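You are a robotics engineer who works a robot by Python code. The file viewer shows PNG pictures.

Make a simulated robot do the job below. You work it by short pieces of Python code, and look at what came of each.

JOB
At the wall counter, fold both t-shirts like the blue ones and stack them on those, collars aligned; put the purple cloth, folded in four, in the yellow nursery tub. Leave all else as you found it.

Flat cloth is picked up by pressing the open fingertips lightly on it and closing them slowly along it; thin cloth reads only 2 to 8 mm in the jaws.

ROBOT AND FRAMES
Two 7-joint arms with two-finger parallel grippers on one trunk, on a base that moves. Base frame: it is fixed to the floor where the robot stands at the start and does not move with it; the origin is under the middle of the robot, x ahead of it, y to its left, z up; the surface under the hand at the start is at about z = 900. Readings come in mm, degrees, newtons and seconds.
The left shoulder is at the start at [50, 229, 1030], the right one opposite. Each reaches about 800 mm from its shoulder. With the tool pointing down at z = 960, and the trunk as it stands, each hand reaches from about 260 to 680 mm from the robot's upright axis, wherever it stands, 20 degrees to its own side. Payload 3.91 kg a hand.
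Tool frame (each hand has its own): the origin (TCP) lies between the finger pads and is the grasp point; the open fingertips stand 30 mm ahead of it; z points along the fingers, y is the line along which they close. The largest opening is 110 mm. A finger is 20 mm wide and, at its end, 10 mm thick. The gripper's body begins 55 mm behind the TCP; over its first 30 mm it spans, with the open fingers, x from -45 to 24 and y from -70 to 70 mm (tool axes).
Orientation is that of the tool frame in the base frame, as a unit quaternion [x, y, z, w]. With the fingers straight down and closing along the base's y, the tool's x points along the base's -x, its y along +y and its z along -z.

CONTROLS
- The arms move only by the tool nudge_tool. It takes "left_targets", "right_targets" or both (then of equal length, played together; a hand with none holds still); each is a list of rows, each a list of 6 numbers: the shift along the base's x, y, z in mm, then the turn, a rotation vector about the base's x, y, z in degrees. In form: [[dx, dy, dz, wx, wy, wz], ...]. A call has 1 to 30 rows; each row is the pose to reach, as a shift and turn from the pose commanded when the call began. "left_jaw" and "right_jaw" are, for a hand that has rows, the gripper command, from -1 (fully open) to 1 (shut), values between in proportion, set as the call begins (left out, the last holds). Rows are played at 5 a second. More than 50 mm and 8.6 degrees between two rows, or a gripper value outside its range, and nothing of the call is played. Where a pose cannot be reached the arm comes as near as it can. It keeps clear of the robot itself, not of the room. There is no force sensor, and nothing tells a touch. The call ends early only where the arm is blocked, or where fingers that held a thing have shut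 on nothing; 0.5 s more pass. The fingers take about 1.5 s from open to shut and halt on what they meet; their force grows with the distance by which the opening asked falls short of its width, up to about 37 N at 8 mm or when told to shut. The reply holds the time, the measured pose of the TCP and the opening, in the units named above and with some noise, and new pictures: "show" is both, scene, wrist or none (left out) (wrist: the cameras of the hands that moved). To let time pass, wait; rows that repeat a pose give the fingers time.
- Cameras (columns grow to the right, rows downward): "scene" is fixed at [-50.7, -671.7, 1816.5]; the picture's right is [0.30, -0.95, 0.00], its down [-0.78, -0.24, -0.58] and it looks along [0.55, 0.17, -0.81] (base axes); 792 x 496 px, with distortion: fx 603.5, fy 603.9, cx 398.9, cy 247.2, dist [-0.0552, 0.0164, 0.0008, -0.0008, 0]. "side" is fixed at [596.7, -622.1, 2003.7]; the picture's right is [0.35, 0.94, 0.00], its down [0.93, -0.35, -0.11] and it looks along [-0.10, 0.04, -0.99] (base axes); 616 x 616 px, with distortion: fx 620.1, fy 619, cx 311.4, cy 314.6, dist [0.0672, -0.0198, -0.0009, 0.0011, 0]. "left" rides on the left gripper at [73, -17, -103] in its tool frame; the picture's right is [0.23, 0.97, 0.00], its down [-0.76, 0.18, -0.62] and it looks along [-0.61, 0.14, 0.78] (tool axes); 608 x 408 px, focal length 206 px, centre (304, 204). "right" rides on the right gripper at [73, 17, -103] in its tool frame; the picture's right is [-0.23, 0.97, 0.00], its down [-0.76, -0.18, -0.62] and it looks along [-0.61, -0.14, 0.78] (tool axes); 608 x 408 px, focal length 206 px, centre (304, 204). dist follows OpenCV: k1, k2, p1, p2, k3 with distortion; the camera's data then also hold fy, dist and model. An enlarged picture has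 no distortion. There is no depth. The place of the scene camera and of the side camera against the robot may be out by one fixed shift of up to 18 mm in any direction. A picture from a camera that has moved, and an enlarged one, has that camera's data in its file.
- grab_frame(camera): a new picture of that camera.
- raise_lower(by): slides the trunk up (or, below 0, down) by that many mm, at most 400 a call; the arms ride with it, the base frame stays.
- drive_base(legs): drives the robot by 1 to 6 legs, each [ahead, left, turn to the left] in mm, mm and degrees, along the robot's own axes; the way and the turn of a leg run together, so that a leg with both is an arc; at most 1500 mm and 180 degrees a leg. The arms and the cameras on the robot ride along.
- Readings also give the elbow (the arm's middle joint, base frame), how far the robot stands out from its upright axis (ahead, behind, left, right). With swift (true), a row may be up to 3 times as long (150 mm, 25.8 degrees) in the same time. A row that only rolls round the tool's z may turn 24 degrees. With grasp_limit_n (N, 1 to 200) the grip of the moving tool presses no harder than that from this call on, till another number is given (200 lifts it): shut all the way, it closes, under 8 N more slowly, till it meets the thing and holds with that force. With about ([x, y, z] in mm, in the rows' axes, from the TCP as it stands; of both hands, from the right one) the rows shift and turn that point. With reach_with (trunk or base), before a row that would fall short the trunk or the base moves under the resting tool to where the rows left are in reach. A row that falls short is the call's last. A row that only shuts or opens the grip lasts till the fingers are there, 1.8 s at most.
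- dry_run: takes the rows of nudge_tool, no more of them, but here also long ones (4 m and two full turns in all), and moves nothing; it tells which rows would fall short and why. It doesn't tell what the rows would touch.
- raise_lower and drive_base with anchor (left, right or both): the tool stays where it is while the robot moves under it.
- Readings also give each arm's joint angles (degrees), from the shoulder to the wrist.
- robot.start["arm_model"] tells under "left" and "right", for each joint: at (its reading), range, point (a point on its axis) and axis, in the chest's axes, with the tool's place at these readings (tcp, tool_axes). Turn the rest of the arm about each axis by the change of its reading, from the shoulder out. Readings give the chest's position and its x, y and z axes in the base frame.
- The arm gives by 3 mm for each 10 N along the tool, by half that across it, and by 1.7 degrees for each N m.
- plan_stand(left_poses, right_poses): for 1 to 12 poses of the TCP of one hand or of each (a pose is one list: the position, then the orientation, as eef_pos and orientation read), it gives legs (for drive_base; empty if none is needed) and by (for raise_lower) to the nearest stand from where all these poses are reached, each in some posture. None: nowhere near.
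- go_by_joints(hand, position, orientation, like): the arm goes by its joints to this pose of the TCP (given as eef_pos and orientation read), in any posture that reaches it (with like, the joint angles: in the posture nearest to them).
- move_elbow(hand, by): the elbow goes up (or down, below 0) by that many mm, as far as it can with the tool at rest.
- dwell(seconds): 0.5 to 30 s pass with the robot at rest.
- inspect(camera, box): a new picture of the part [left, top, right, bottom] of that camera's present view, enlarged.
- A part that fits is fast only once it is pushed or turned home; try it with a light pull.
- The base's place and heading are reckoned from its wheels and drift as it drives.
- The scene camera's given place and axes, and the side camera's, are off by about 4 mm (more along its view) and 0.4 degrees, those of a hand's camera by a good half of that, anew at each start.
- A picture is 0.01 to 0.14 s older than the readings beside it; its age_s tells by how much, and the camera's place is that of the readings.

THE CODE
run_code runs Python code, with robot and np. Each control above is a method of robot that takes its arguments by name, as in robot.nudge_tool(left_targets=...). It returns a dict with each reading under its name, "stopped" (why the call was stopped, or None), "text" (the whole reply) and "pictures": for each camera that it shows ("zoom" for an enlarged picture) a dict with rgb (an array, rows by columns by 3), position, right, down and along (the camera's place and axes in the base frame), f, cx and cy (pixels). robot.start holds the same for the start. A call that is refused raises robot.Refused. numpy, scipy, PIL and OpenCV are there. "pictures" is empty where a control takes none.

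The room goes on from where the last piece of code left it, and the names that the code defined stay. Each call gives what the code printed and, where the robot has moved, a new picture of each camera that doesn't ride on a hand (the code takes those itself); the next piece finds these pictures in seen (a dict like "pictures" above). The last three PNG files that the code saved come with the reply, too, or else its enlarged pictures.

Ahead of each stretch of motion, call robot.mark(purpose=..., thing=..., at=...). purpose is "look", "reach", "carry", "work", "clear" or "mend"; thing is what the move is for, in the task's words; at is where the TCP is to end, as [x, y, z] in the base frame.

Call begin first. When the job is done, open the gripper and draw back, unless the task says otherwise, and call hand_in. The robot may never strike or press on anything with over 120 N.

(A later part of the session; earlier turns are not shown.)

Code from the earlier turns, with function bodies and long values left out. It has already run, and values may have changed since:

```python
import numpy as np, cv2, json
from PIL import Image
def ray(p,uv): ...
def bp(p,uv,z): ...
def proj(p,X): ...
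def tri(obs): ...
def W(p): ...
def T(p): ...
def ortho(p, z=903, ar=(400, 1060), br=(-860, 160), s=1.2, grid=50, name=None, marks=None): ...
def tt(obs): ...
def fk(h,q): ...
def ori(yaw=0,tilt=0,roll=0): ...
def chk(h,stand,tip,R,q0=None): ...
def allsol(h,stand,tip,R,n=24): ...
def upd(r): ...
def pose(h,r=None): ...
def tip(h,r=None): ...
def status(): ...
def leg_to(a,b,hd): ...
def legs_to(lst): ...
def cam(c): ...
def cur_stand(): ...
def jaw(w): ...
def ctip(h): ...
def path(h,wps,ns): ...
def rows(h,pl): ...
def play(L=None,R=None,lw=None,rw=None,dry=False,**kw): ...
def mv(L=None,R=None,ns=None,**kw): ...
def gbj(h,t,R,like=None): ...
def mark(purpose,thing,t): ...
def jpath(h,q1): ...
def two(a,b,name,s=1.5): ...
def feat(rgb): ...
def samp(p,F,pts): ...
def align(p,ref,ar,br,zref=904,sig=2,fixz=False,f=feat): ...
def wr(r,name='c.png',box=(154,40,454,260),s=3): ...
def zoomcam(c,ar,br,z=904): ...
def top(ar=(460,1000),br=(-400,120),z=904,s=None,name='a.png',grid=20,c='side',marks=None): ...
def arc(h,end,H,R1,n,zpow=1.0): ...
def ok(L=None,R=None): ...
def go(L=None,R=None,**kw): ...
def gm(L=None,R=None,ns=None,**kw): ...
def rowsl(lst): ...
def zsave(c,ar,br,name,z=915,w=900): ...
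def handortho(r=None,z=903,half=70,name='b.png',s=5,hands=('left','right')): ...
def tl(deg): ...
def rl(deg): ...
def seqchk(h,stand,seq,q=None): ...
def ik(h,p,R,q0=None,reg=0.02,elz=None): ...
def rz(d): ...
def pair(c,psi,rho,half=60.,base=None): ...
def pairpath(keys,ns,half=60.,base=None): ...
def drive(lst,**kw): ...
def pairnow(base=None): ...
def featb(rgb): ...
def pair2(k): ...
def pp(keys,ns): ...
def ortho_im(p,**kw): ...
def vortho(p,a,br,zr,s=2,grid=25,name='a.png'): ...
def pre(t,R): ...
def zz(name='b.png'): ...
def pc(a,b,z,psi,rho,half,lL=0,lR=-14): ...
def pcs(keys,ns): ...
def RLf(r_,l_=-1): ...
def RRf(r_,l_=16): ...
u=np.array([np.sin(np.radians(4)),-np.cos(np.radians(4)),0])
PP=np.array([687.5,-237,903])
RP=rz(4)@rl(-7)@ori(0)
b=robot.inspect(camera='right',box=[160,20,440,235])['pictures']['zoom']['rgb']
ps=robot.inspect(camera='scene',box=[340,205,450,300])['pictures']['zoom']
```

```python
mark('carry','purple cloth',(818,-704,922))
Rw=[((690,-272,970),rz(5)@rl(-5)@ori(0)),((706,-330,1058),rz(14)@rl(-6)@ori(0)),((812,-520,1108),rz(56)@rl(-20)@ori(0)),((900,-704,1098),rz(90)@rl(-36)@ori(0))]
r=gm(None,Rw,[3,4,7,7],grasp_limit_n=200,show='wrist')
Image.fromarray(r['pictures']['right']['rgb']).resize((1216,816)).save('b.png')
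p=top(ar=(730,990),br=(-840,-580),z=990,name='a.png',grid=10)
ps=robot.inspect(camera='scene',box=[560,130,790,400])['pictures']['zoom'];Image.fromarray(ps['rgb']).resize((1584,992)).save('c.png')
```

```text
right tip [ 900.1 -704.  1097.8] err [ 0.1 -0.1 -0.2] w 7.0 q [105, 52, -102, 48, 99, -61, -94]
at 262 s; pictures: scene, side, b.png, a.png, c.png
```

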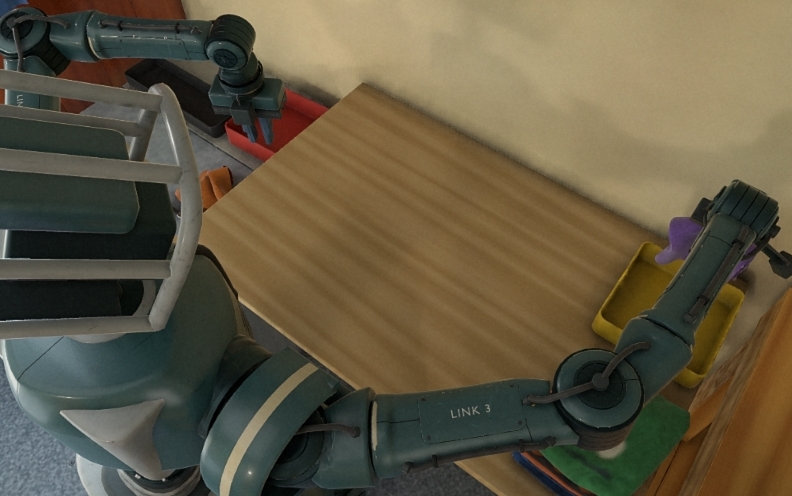

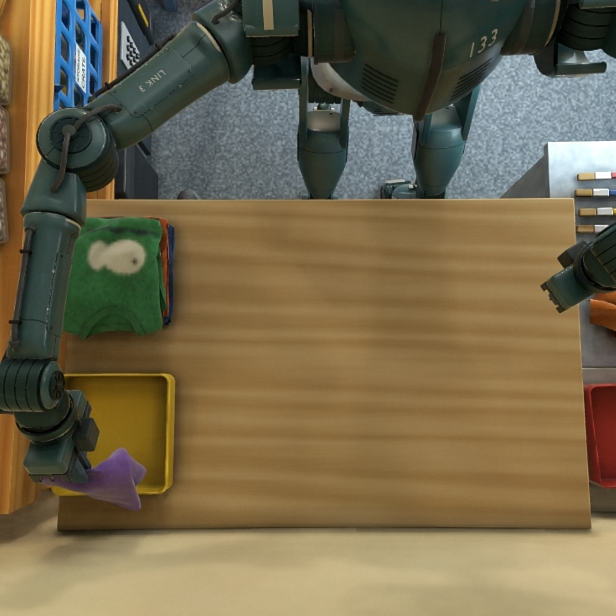

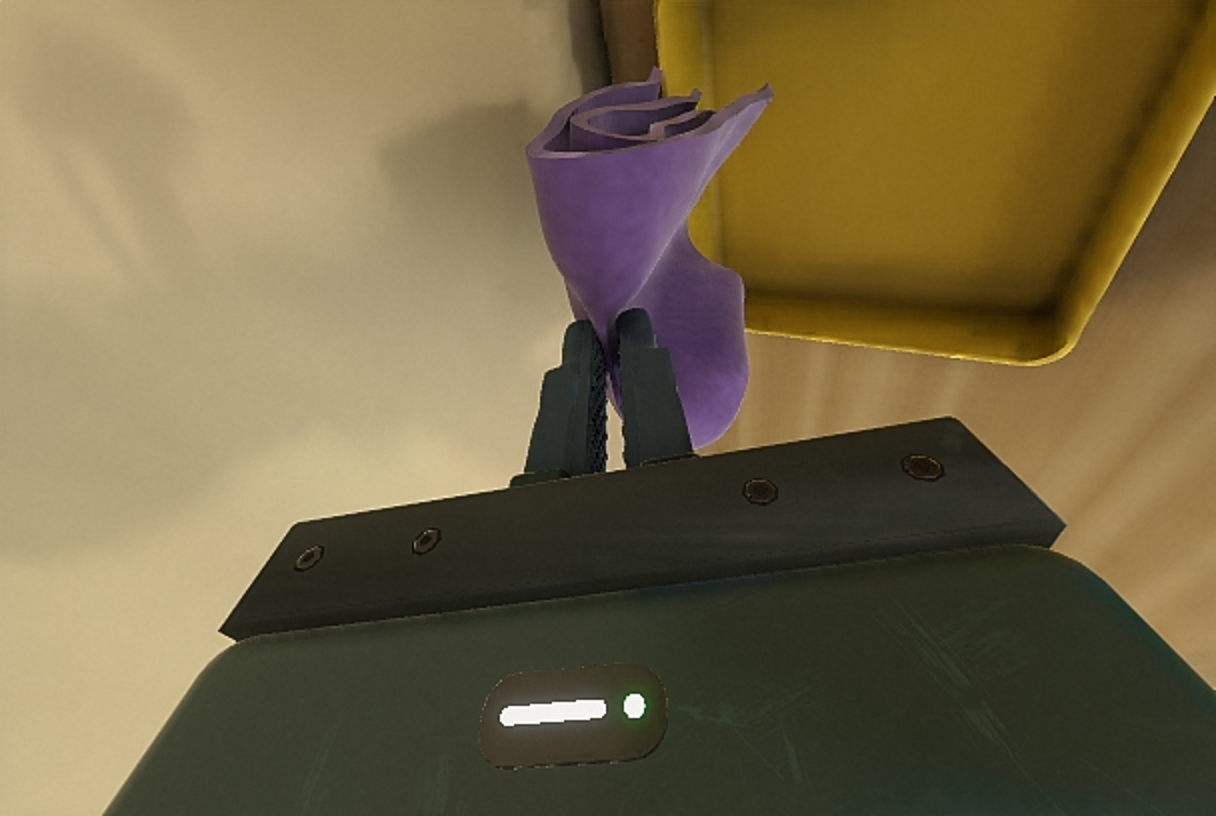

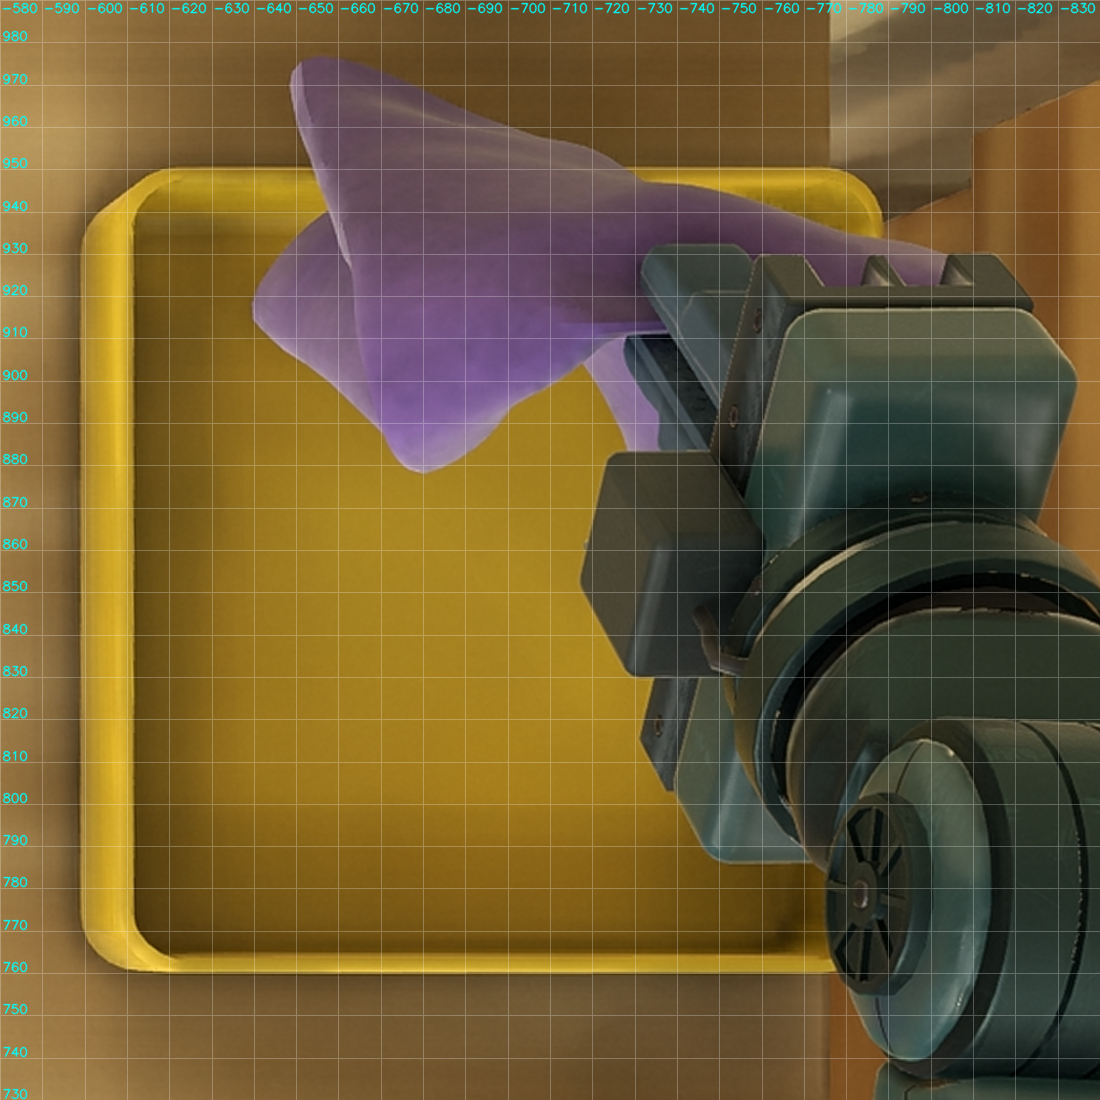

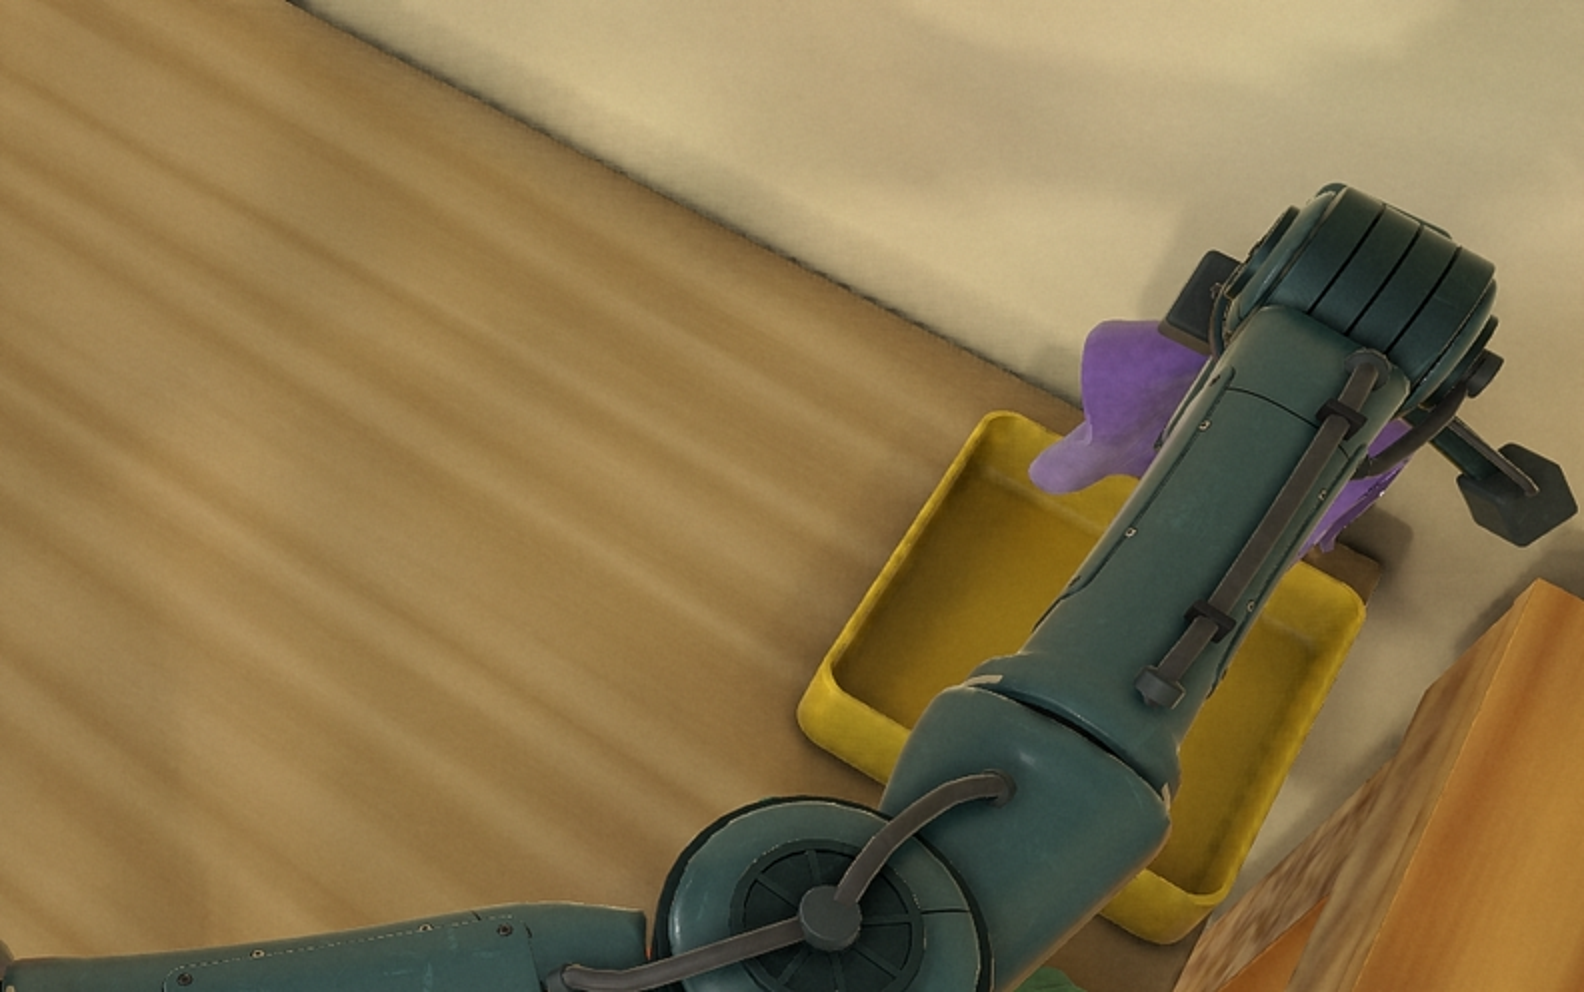

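```python
pw=r['pictures']['right'];t=tip('right')
for nm,uv in (('nearR',(385,44)),('midR',(348,47)),('farR',(328,35)),('foldR',(265,76)),('nearL',(371,138)),('nearmid',(345,120))):
    print(nm,[ (T(bp(pw,uv,z)).round().tolist(),round(np.linalg.norm(T(bp(pw,uv,z))-t))) for z in (1090,1040,1010,990,975)])
def sideuv(a,b,z=990): return proj(p,W([a,b,z]))
print('nearL',tt([(p,sideuv(916,-640)),(pw,(371,138)),(ps,(1035/2,470/2))]))
print('foldL',tt([(p,sideuv(880,-678)),(ps,(1095/2,328/2))]))
ortho(pw,z=952,ar=(730,990),br=(-840,-580),s=4,grid=10,name='a.png')
```

```text
nearR [([845.0, -767.0, 1090.0], 84), ([862.0, -763.0, 1040.0], 91), ([873.0, -760.0, 1010.0], 108), ([880.0, -759.0, 990.0], 123), ([885.0, -757.0, 975.0], 135)]
midR [([861.0, -769.0, 1090.0], 76), ([887.0, -766.0, 1040.0], 86), ([902.0, -764.0, 1010.0], 106), ([912.0, -762.0, 990.0], 123), ([919.0, -761.0, 975.0], 137)]
farR [([871.0, -775.0, 1090.0], 77), ([900.0, -775.0, 1040.0], 91), ([918.0, -775.0, 1010.0], 114), ([930.0, -774.0, 990.0], 132), ([939.0, -774.0, 975.0], 147)]
foldR [([919.0, -765.0, 1090.0], 64), ([971.0, -759.0, 1040.0], 107), ([1002.0, -756.0, 1010.0], 144), ([1023.0, -753.0, 990.0], 171), ([1039.0, -752.0, 975.0], 191)]
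nearL [([852.0, -727.0, 1090.0], 54), ([873.0, -703.0, 1040.0], 64), ([885.0, -689.0, 1010.0], 90), ([894.0, -680.0, 990.0], 111), ([900.0, -673.0, 975.0], 127)]
nearmid [([867.0, -737.0, 1090.0], 47), ([895.0, -718.0, 1040.0], 60), ([911.0, -707.0, 1010.0], 89), ([922.0, -699.0, 990.0], 110), ([931.0, -693.0, 975.0], 127)]
nearL (array([ 921.1, -651.3,  948.6]), [0.9, 11.4, 10.7])
foldL (array([ 866. , -638. , 1121.3]), [1.1, 1.1])
at 262 s; pictures: a.png
```

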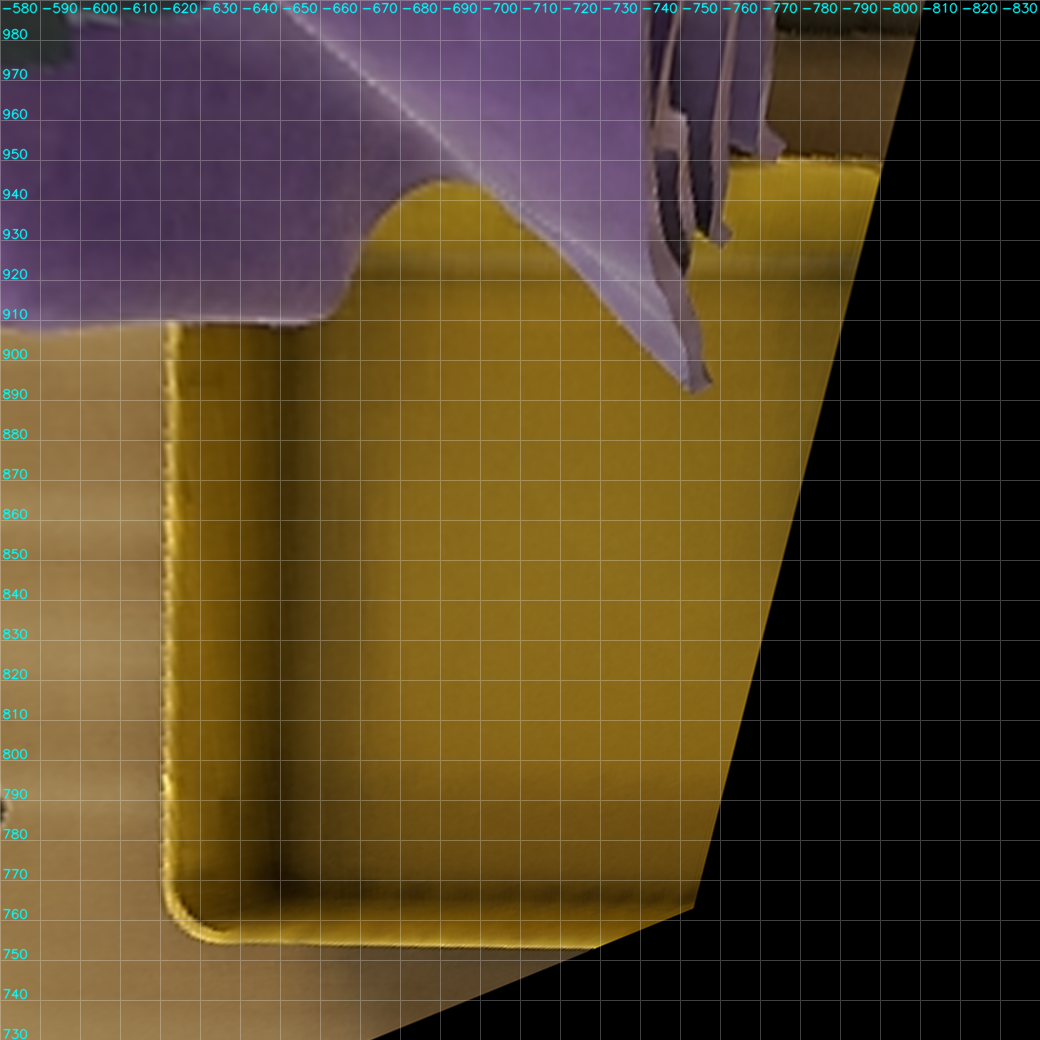

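```python
def Rt(rho,psi=90):return rz(psi)@rl(rho)@ori(0)
Rw=[((926,-709,1052),Rt(-38)),((924,-709,1027),Rt(-37)),((888,-709,1010),Rt(-31)),((848,-709,970),Rt(-23)),((818,-709,932),Rt(-17))]
r=gm(None,Rw,[3,1,2,3,3],show='wrist')
Image.fromarray(r['pictures']['right']['rgb']).resize((1216,816)).save('b.png')
p=top(ar=(730,990),br=(-840,-580),z=915,name='a.png',grid=10)
ps=robot.inspect(camera='scene',box=[570,220,770,400])['pictures']['zoom'];Image.fromarray(ps['rgb']).resize((1584,992)).save('c.png')
```

```text
right tip [ 818.6 -709.4  931.4] err [ 0.7 -0.4 -0.6] w 6.8 q [94, 57, -108, 56, 101, -62, -91]
at 265 s; pictures: scene, side, b.png, a.png, c.png
```

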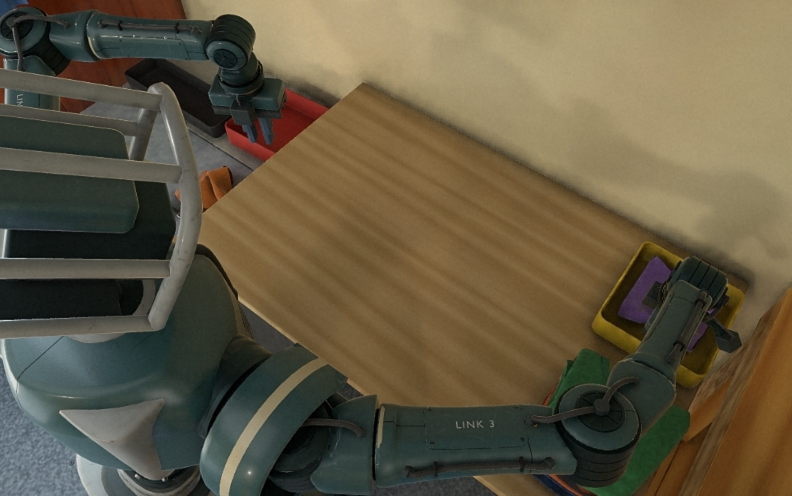

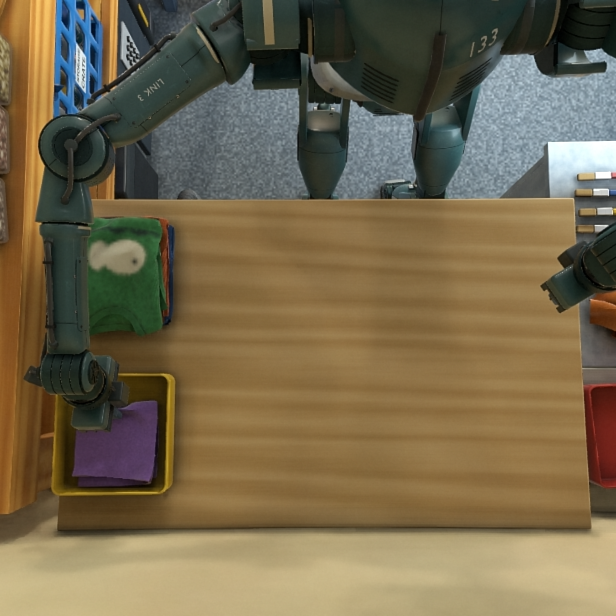

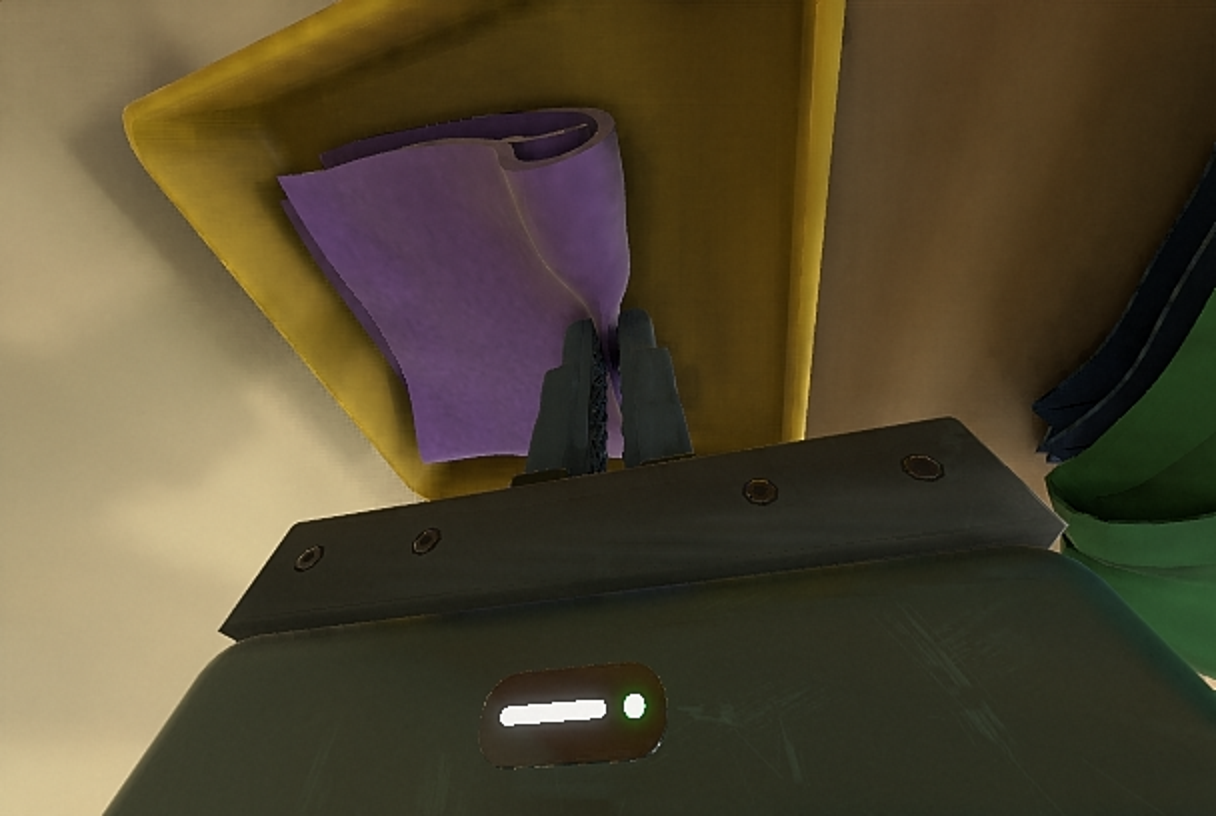

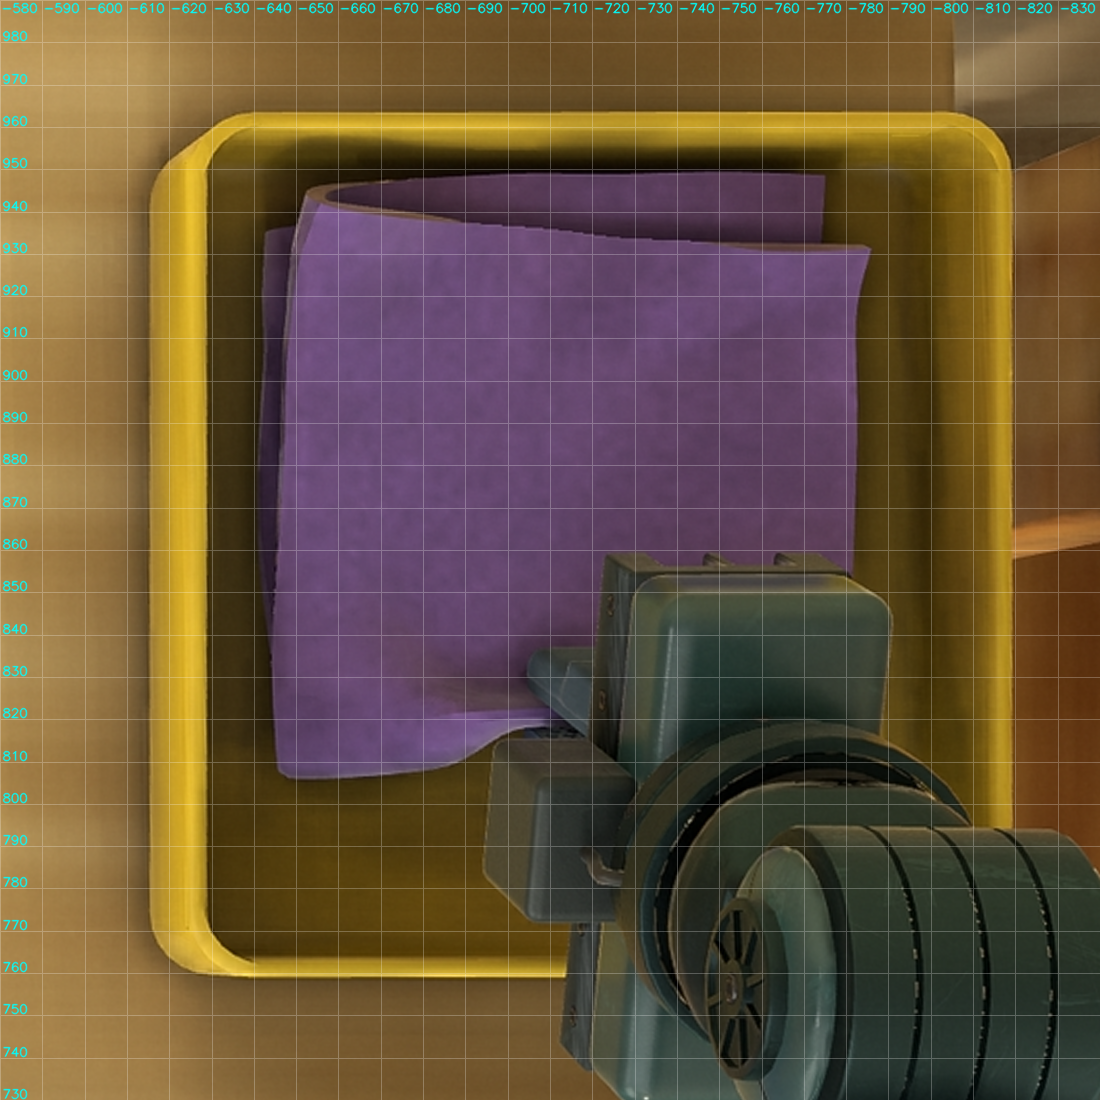

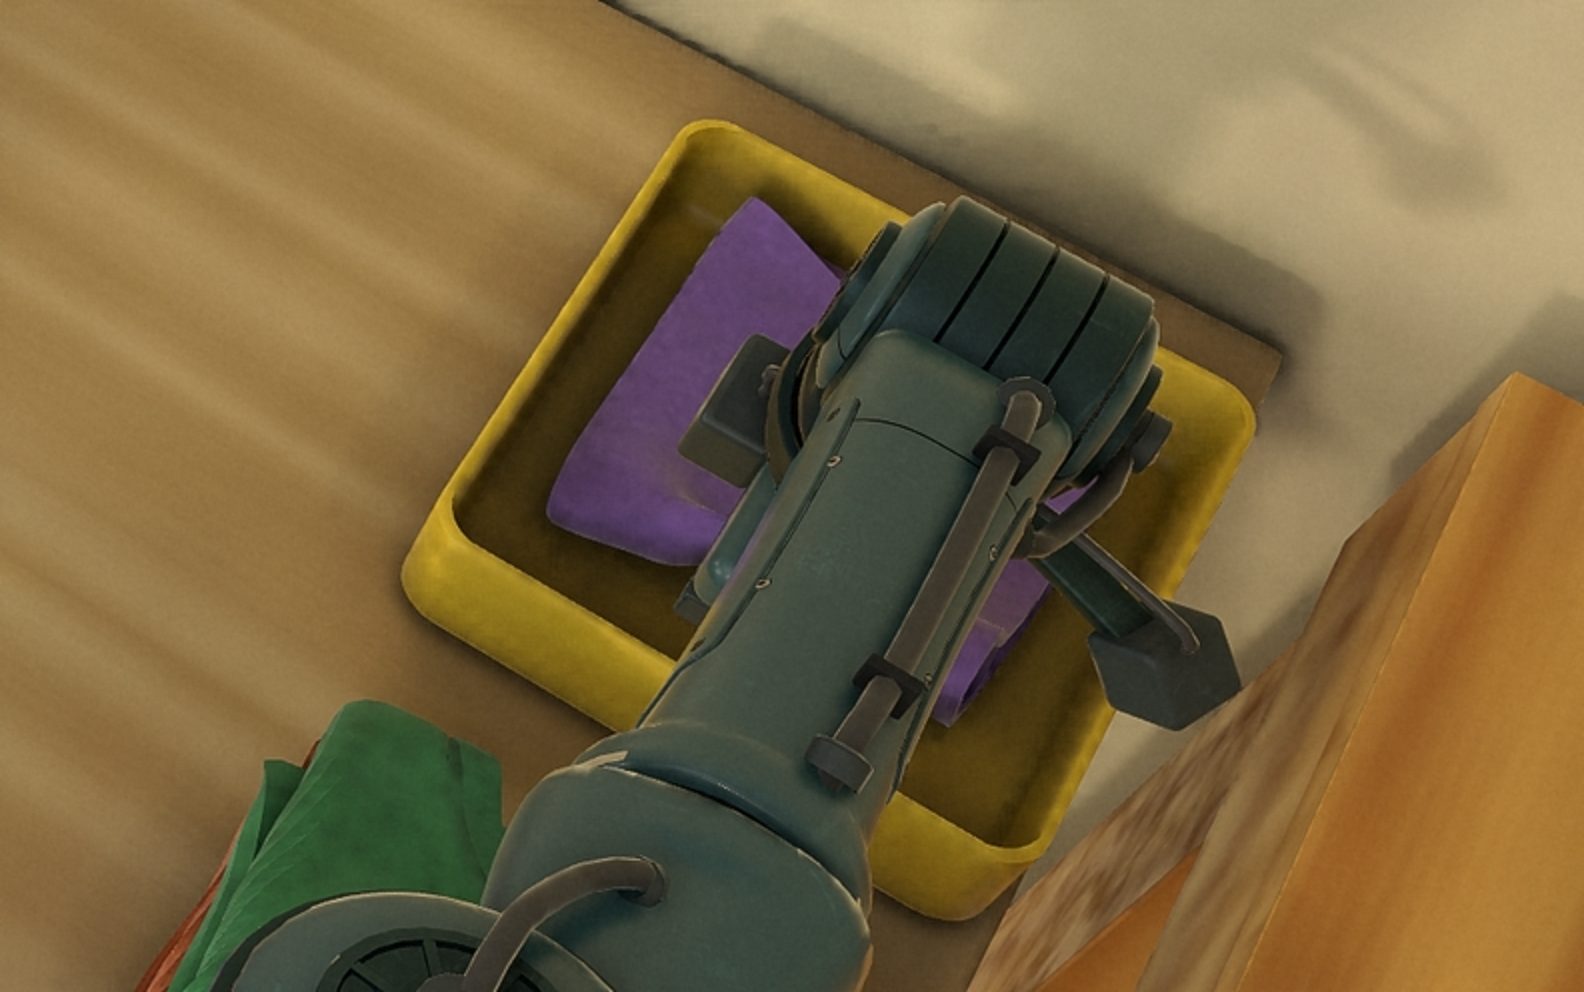

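```python
r=gm(None,[((805,-709,921),Rt(-14))],[2])
mark('clear','purple cloth',(700,-520,1080))
r=gm(None,[((803,-709,922),Rt(-14)),((796,-709,965),Rt(-14)),((790,-680,1050),Rt(-14,85)),((700,-500,1085),Rt(-12,70))],[2,2,3,6],rw=20,show='wrist')
p=top(ar=(730,990),br=(-840,-580),z=915,name='a.png',grid=10)
ps=robot.inspect(camera='scene',box=[570,220,770,400])['pictures']['zoom'];Image.fromarray(ps['rgb']).resize((1584,992)).save('c.png')
p=top(ar=(440,800),br=(-860,-560),z=978,name='b.png')
status()
```

```text
right tip [ 805.4 -708.8  920.9] err [ 0.3  0.1 -0.1] w 6.8 q [93, 58, -109, 56, 101, -64, -91]
right tip [ 699.5 -500.1 1084.5] err [-0.7 -0.  -0.5] w 19.8 q [120, 58, -108, 105, 96, -89, -24]
left tip [ 640.3   10.5 1069.9] dir [ 0.09  0.05 -0.99] y [ 0.5  -0.87 -0.  ] w 17.6 q [ 116.   49. -103.  111.  102.  -90.  -91.] el [ 448.  246. 1282.]
right tip [ 699.5 -500.1 1084.5] dir [ 0.2  -0.08 -0.98] y [-0.92  0.33 -0.21] w 19.8 q [ 120.   58. -108.  105.   96.  -89.  -24.] el [ 435. -687. 1275.]
t 268.7 stand [ 211.  -211.5] 1.6 chest z 1190.2 out [520.0, 300.0, 520.0, 550.0]
at 269 s; pictures: scene, side, a.png, c.png, b.png
```

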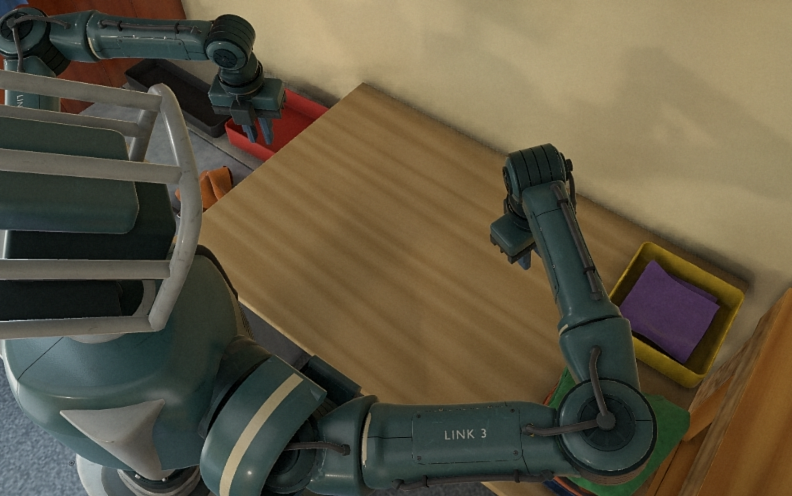

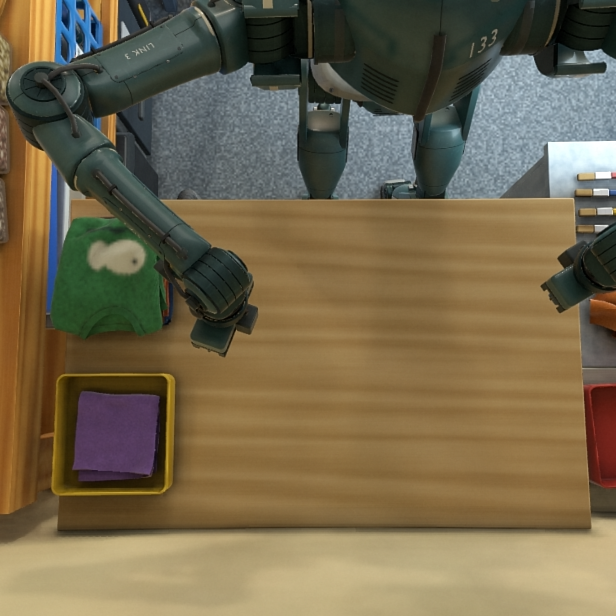

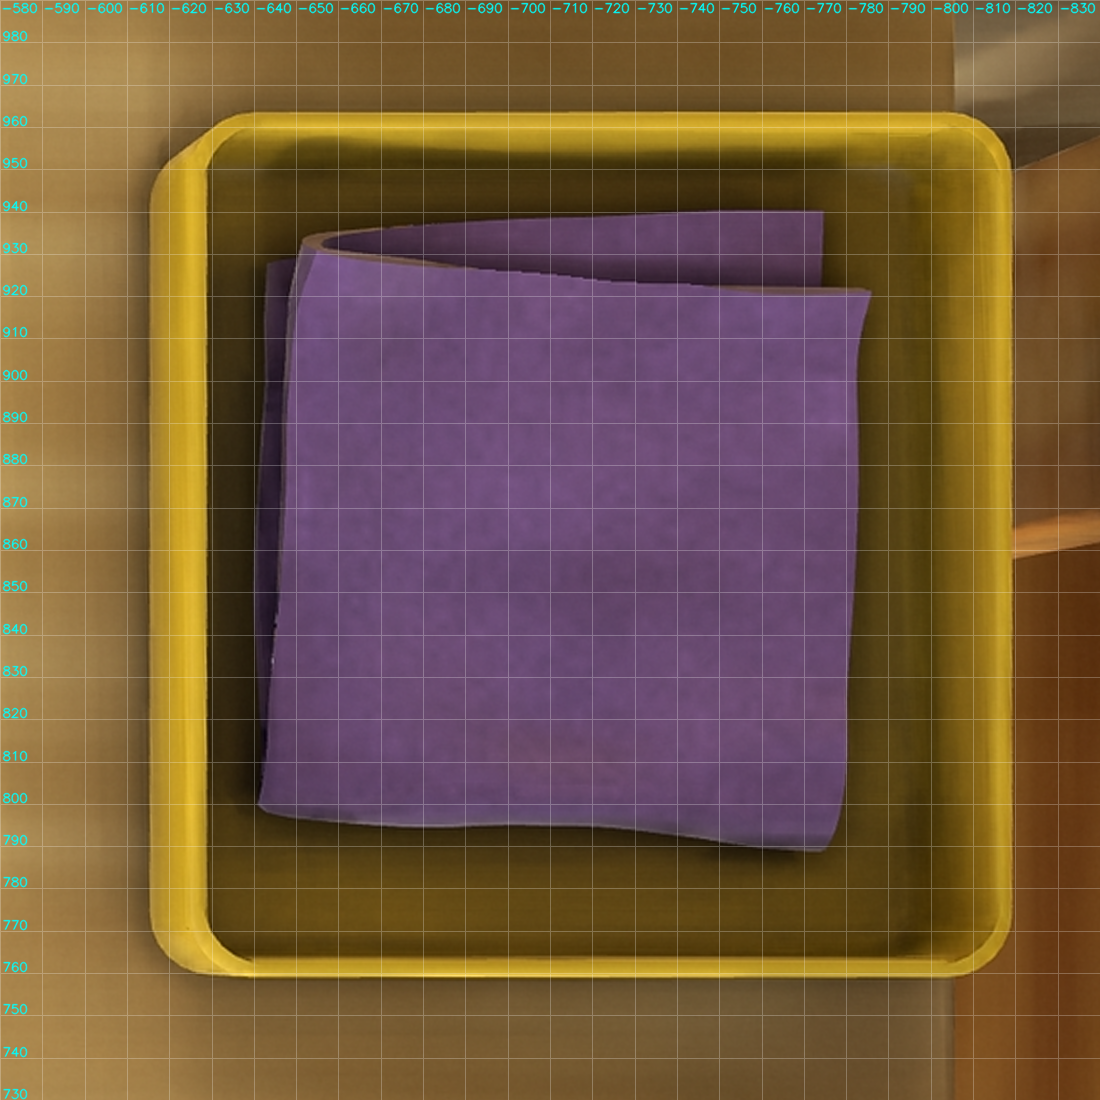

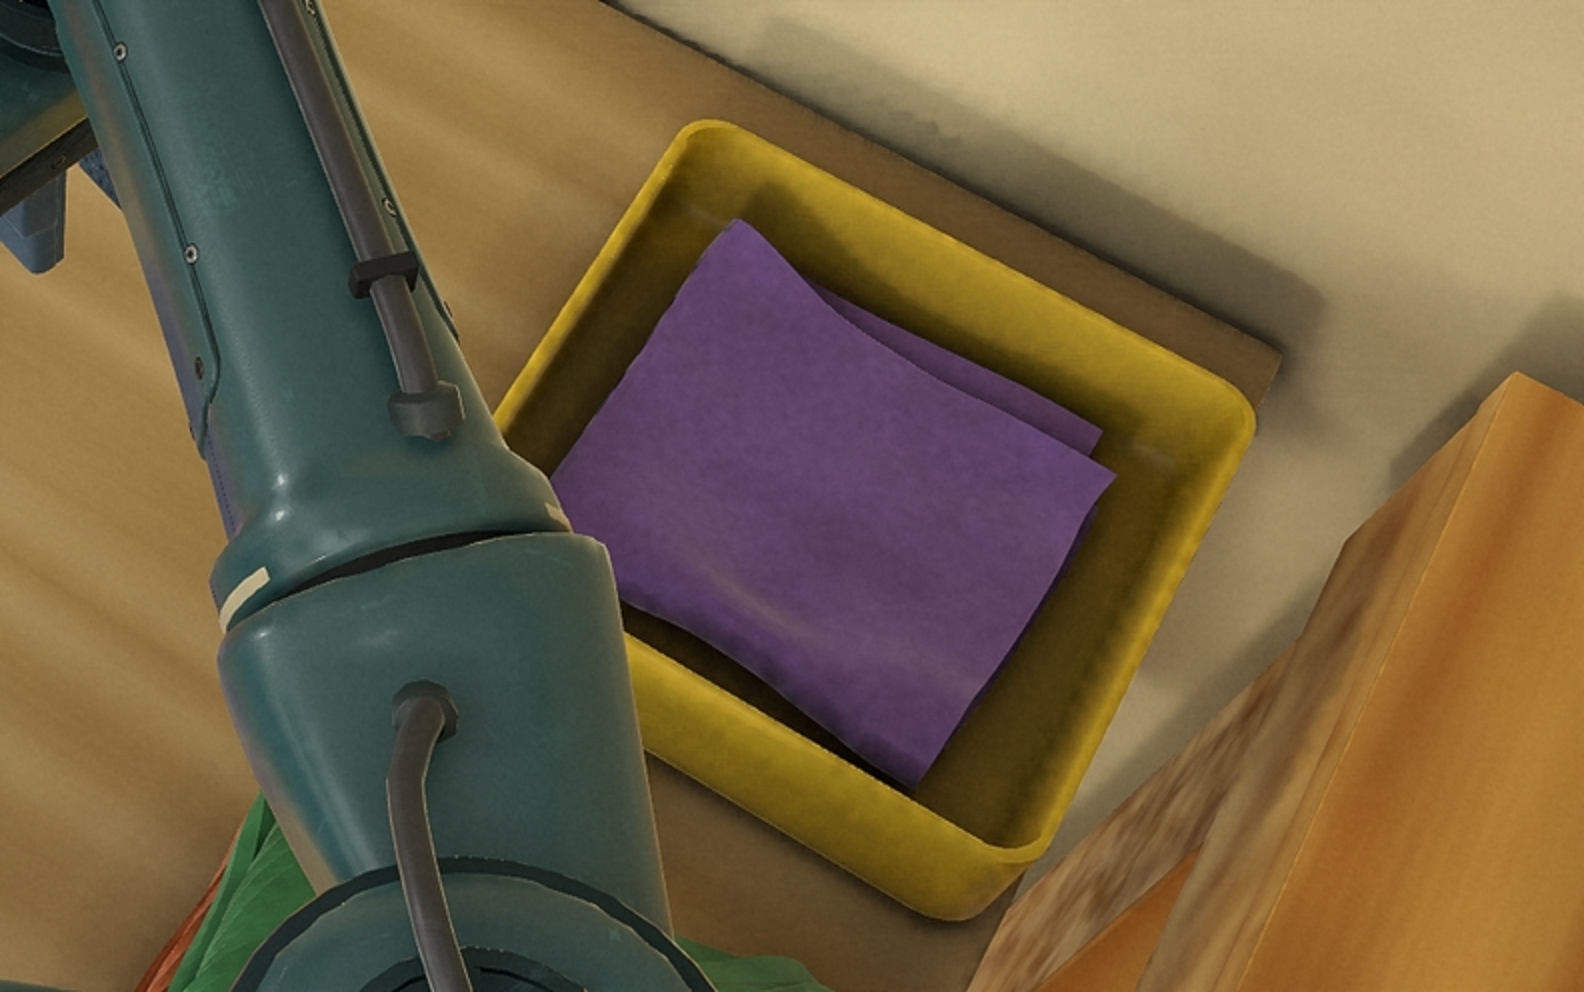

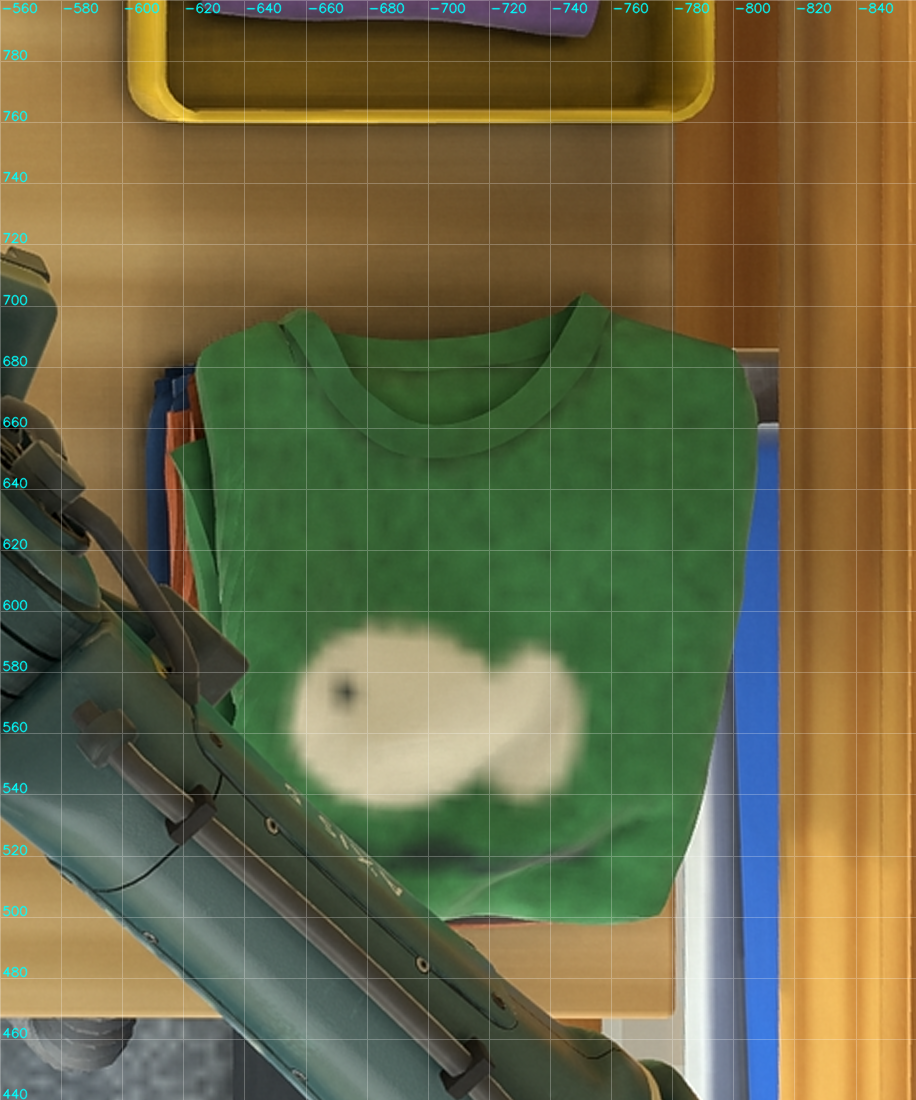

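```python
mark('clear','purple cloth',(600,-330,1100))
r=gm([((595,-10,1095),rz(45)@tl(6)@ori(180))],[((600,-330,1100),Rt(-8,60))],[6],lw=110,rw=110,show='wrist')
p=top(ar=(440,800),br=(-860,-560),z=978,name='a.png')
ps=robot.inspect(camera='scene',box=[490,330,720,495])['pictures']['zoom'];Image.fromarray(ps['rgb']).resize((1584,992)).save('b.png')
s0=robot.start['pictures'];print(list(s0))
a=np.hstack([s0['side']['rgb'],cam('side')['rgb']]);b=np.hstack([s0['scene']['rgb'],cam('scene')['rgb']])
a=np.array(Image.fromarray(a).resize((1584,792)))
Image.fromarray(np.vstack([a,b])).save('c.png');status()
```

```text
left tip [ 595.    -9.9 1095.4] err [-0.1  0.   0.4] w 110.0 q [121, 48, -101, 118, 108, -93, -68]
right tip [ 599.7 -330.3 1099.8] err [-0.3 -0.3 -0.2] w 109.6 q [122, 38, -101, 117, 109, -89, 18]
['scene', 'right', 'left', 'side']
left tip [ 595.    -9.9 1095.4] dir [ 0.08  0.08 -0.99] y [ 0.7  -0.71 -0.  ] w 110.0 q [ 121.   48. -101.  118.  108.  -93.  -68.] el [ 444.  242. 1301.]
right tip [ 599.7 -330.3 1099.8] dir [ 0.12 -0.07 -0.99] y [-0.86  0.5  -0.14] w 109.6 q [ 122.   38. -101.  117.  109.  -89.   18.] el [ 494. -604. 1326.]
t 270.4 stand [ 211.  -211.5] 1.5 chest z 1191.5 out [440.0, 300.0, 510.0, 470.0]
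at 270 s; pictures: scene, side, a.png, b.png, c.png
```

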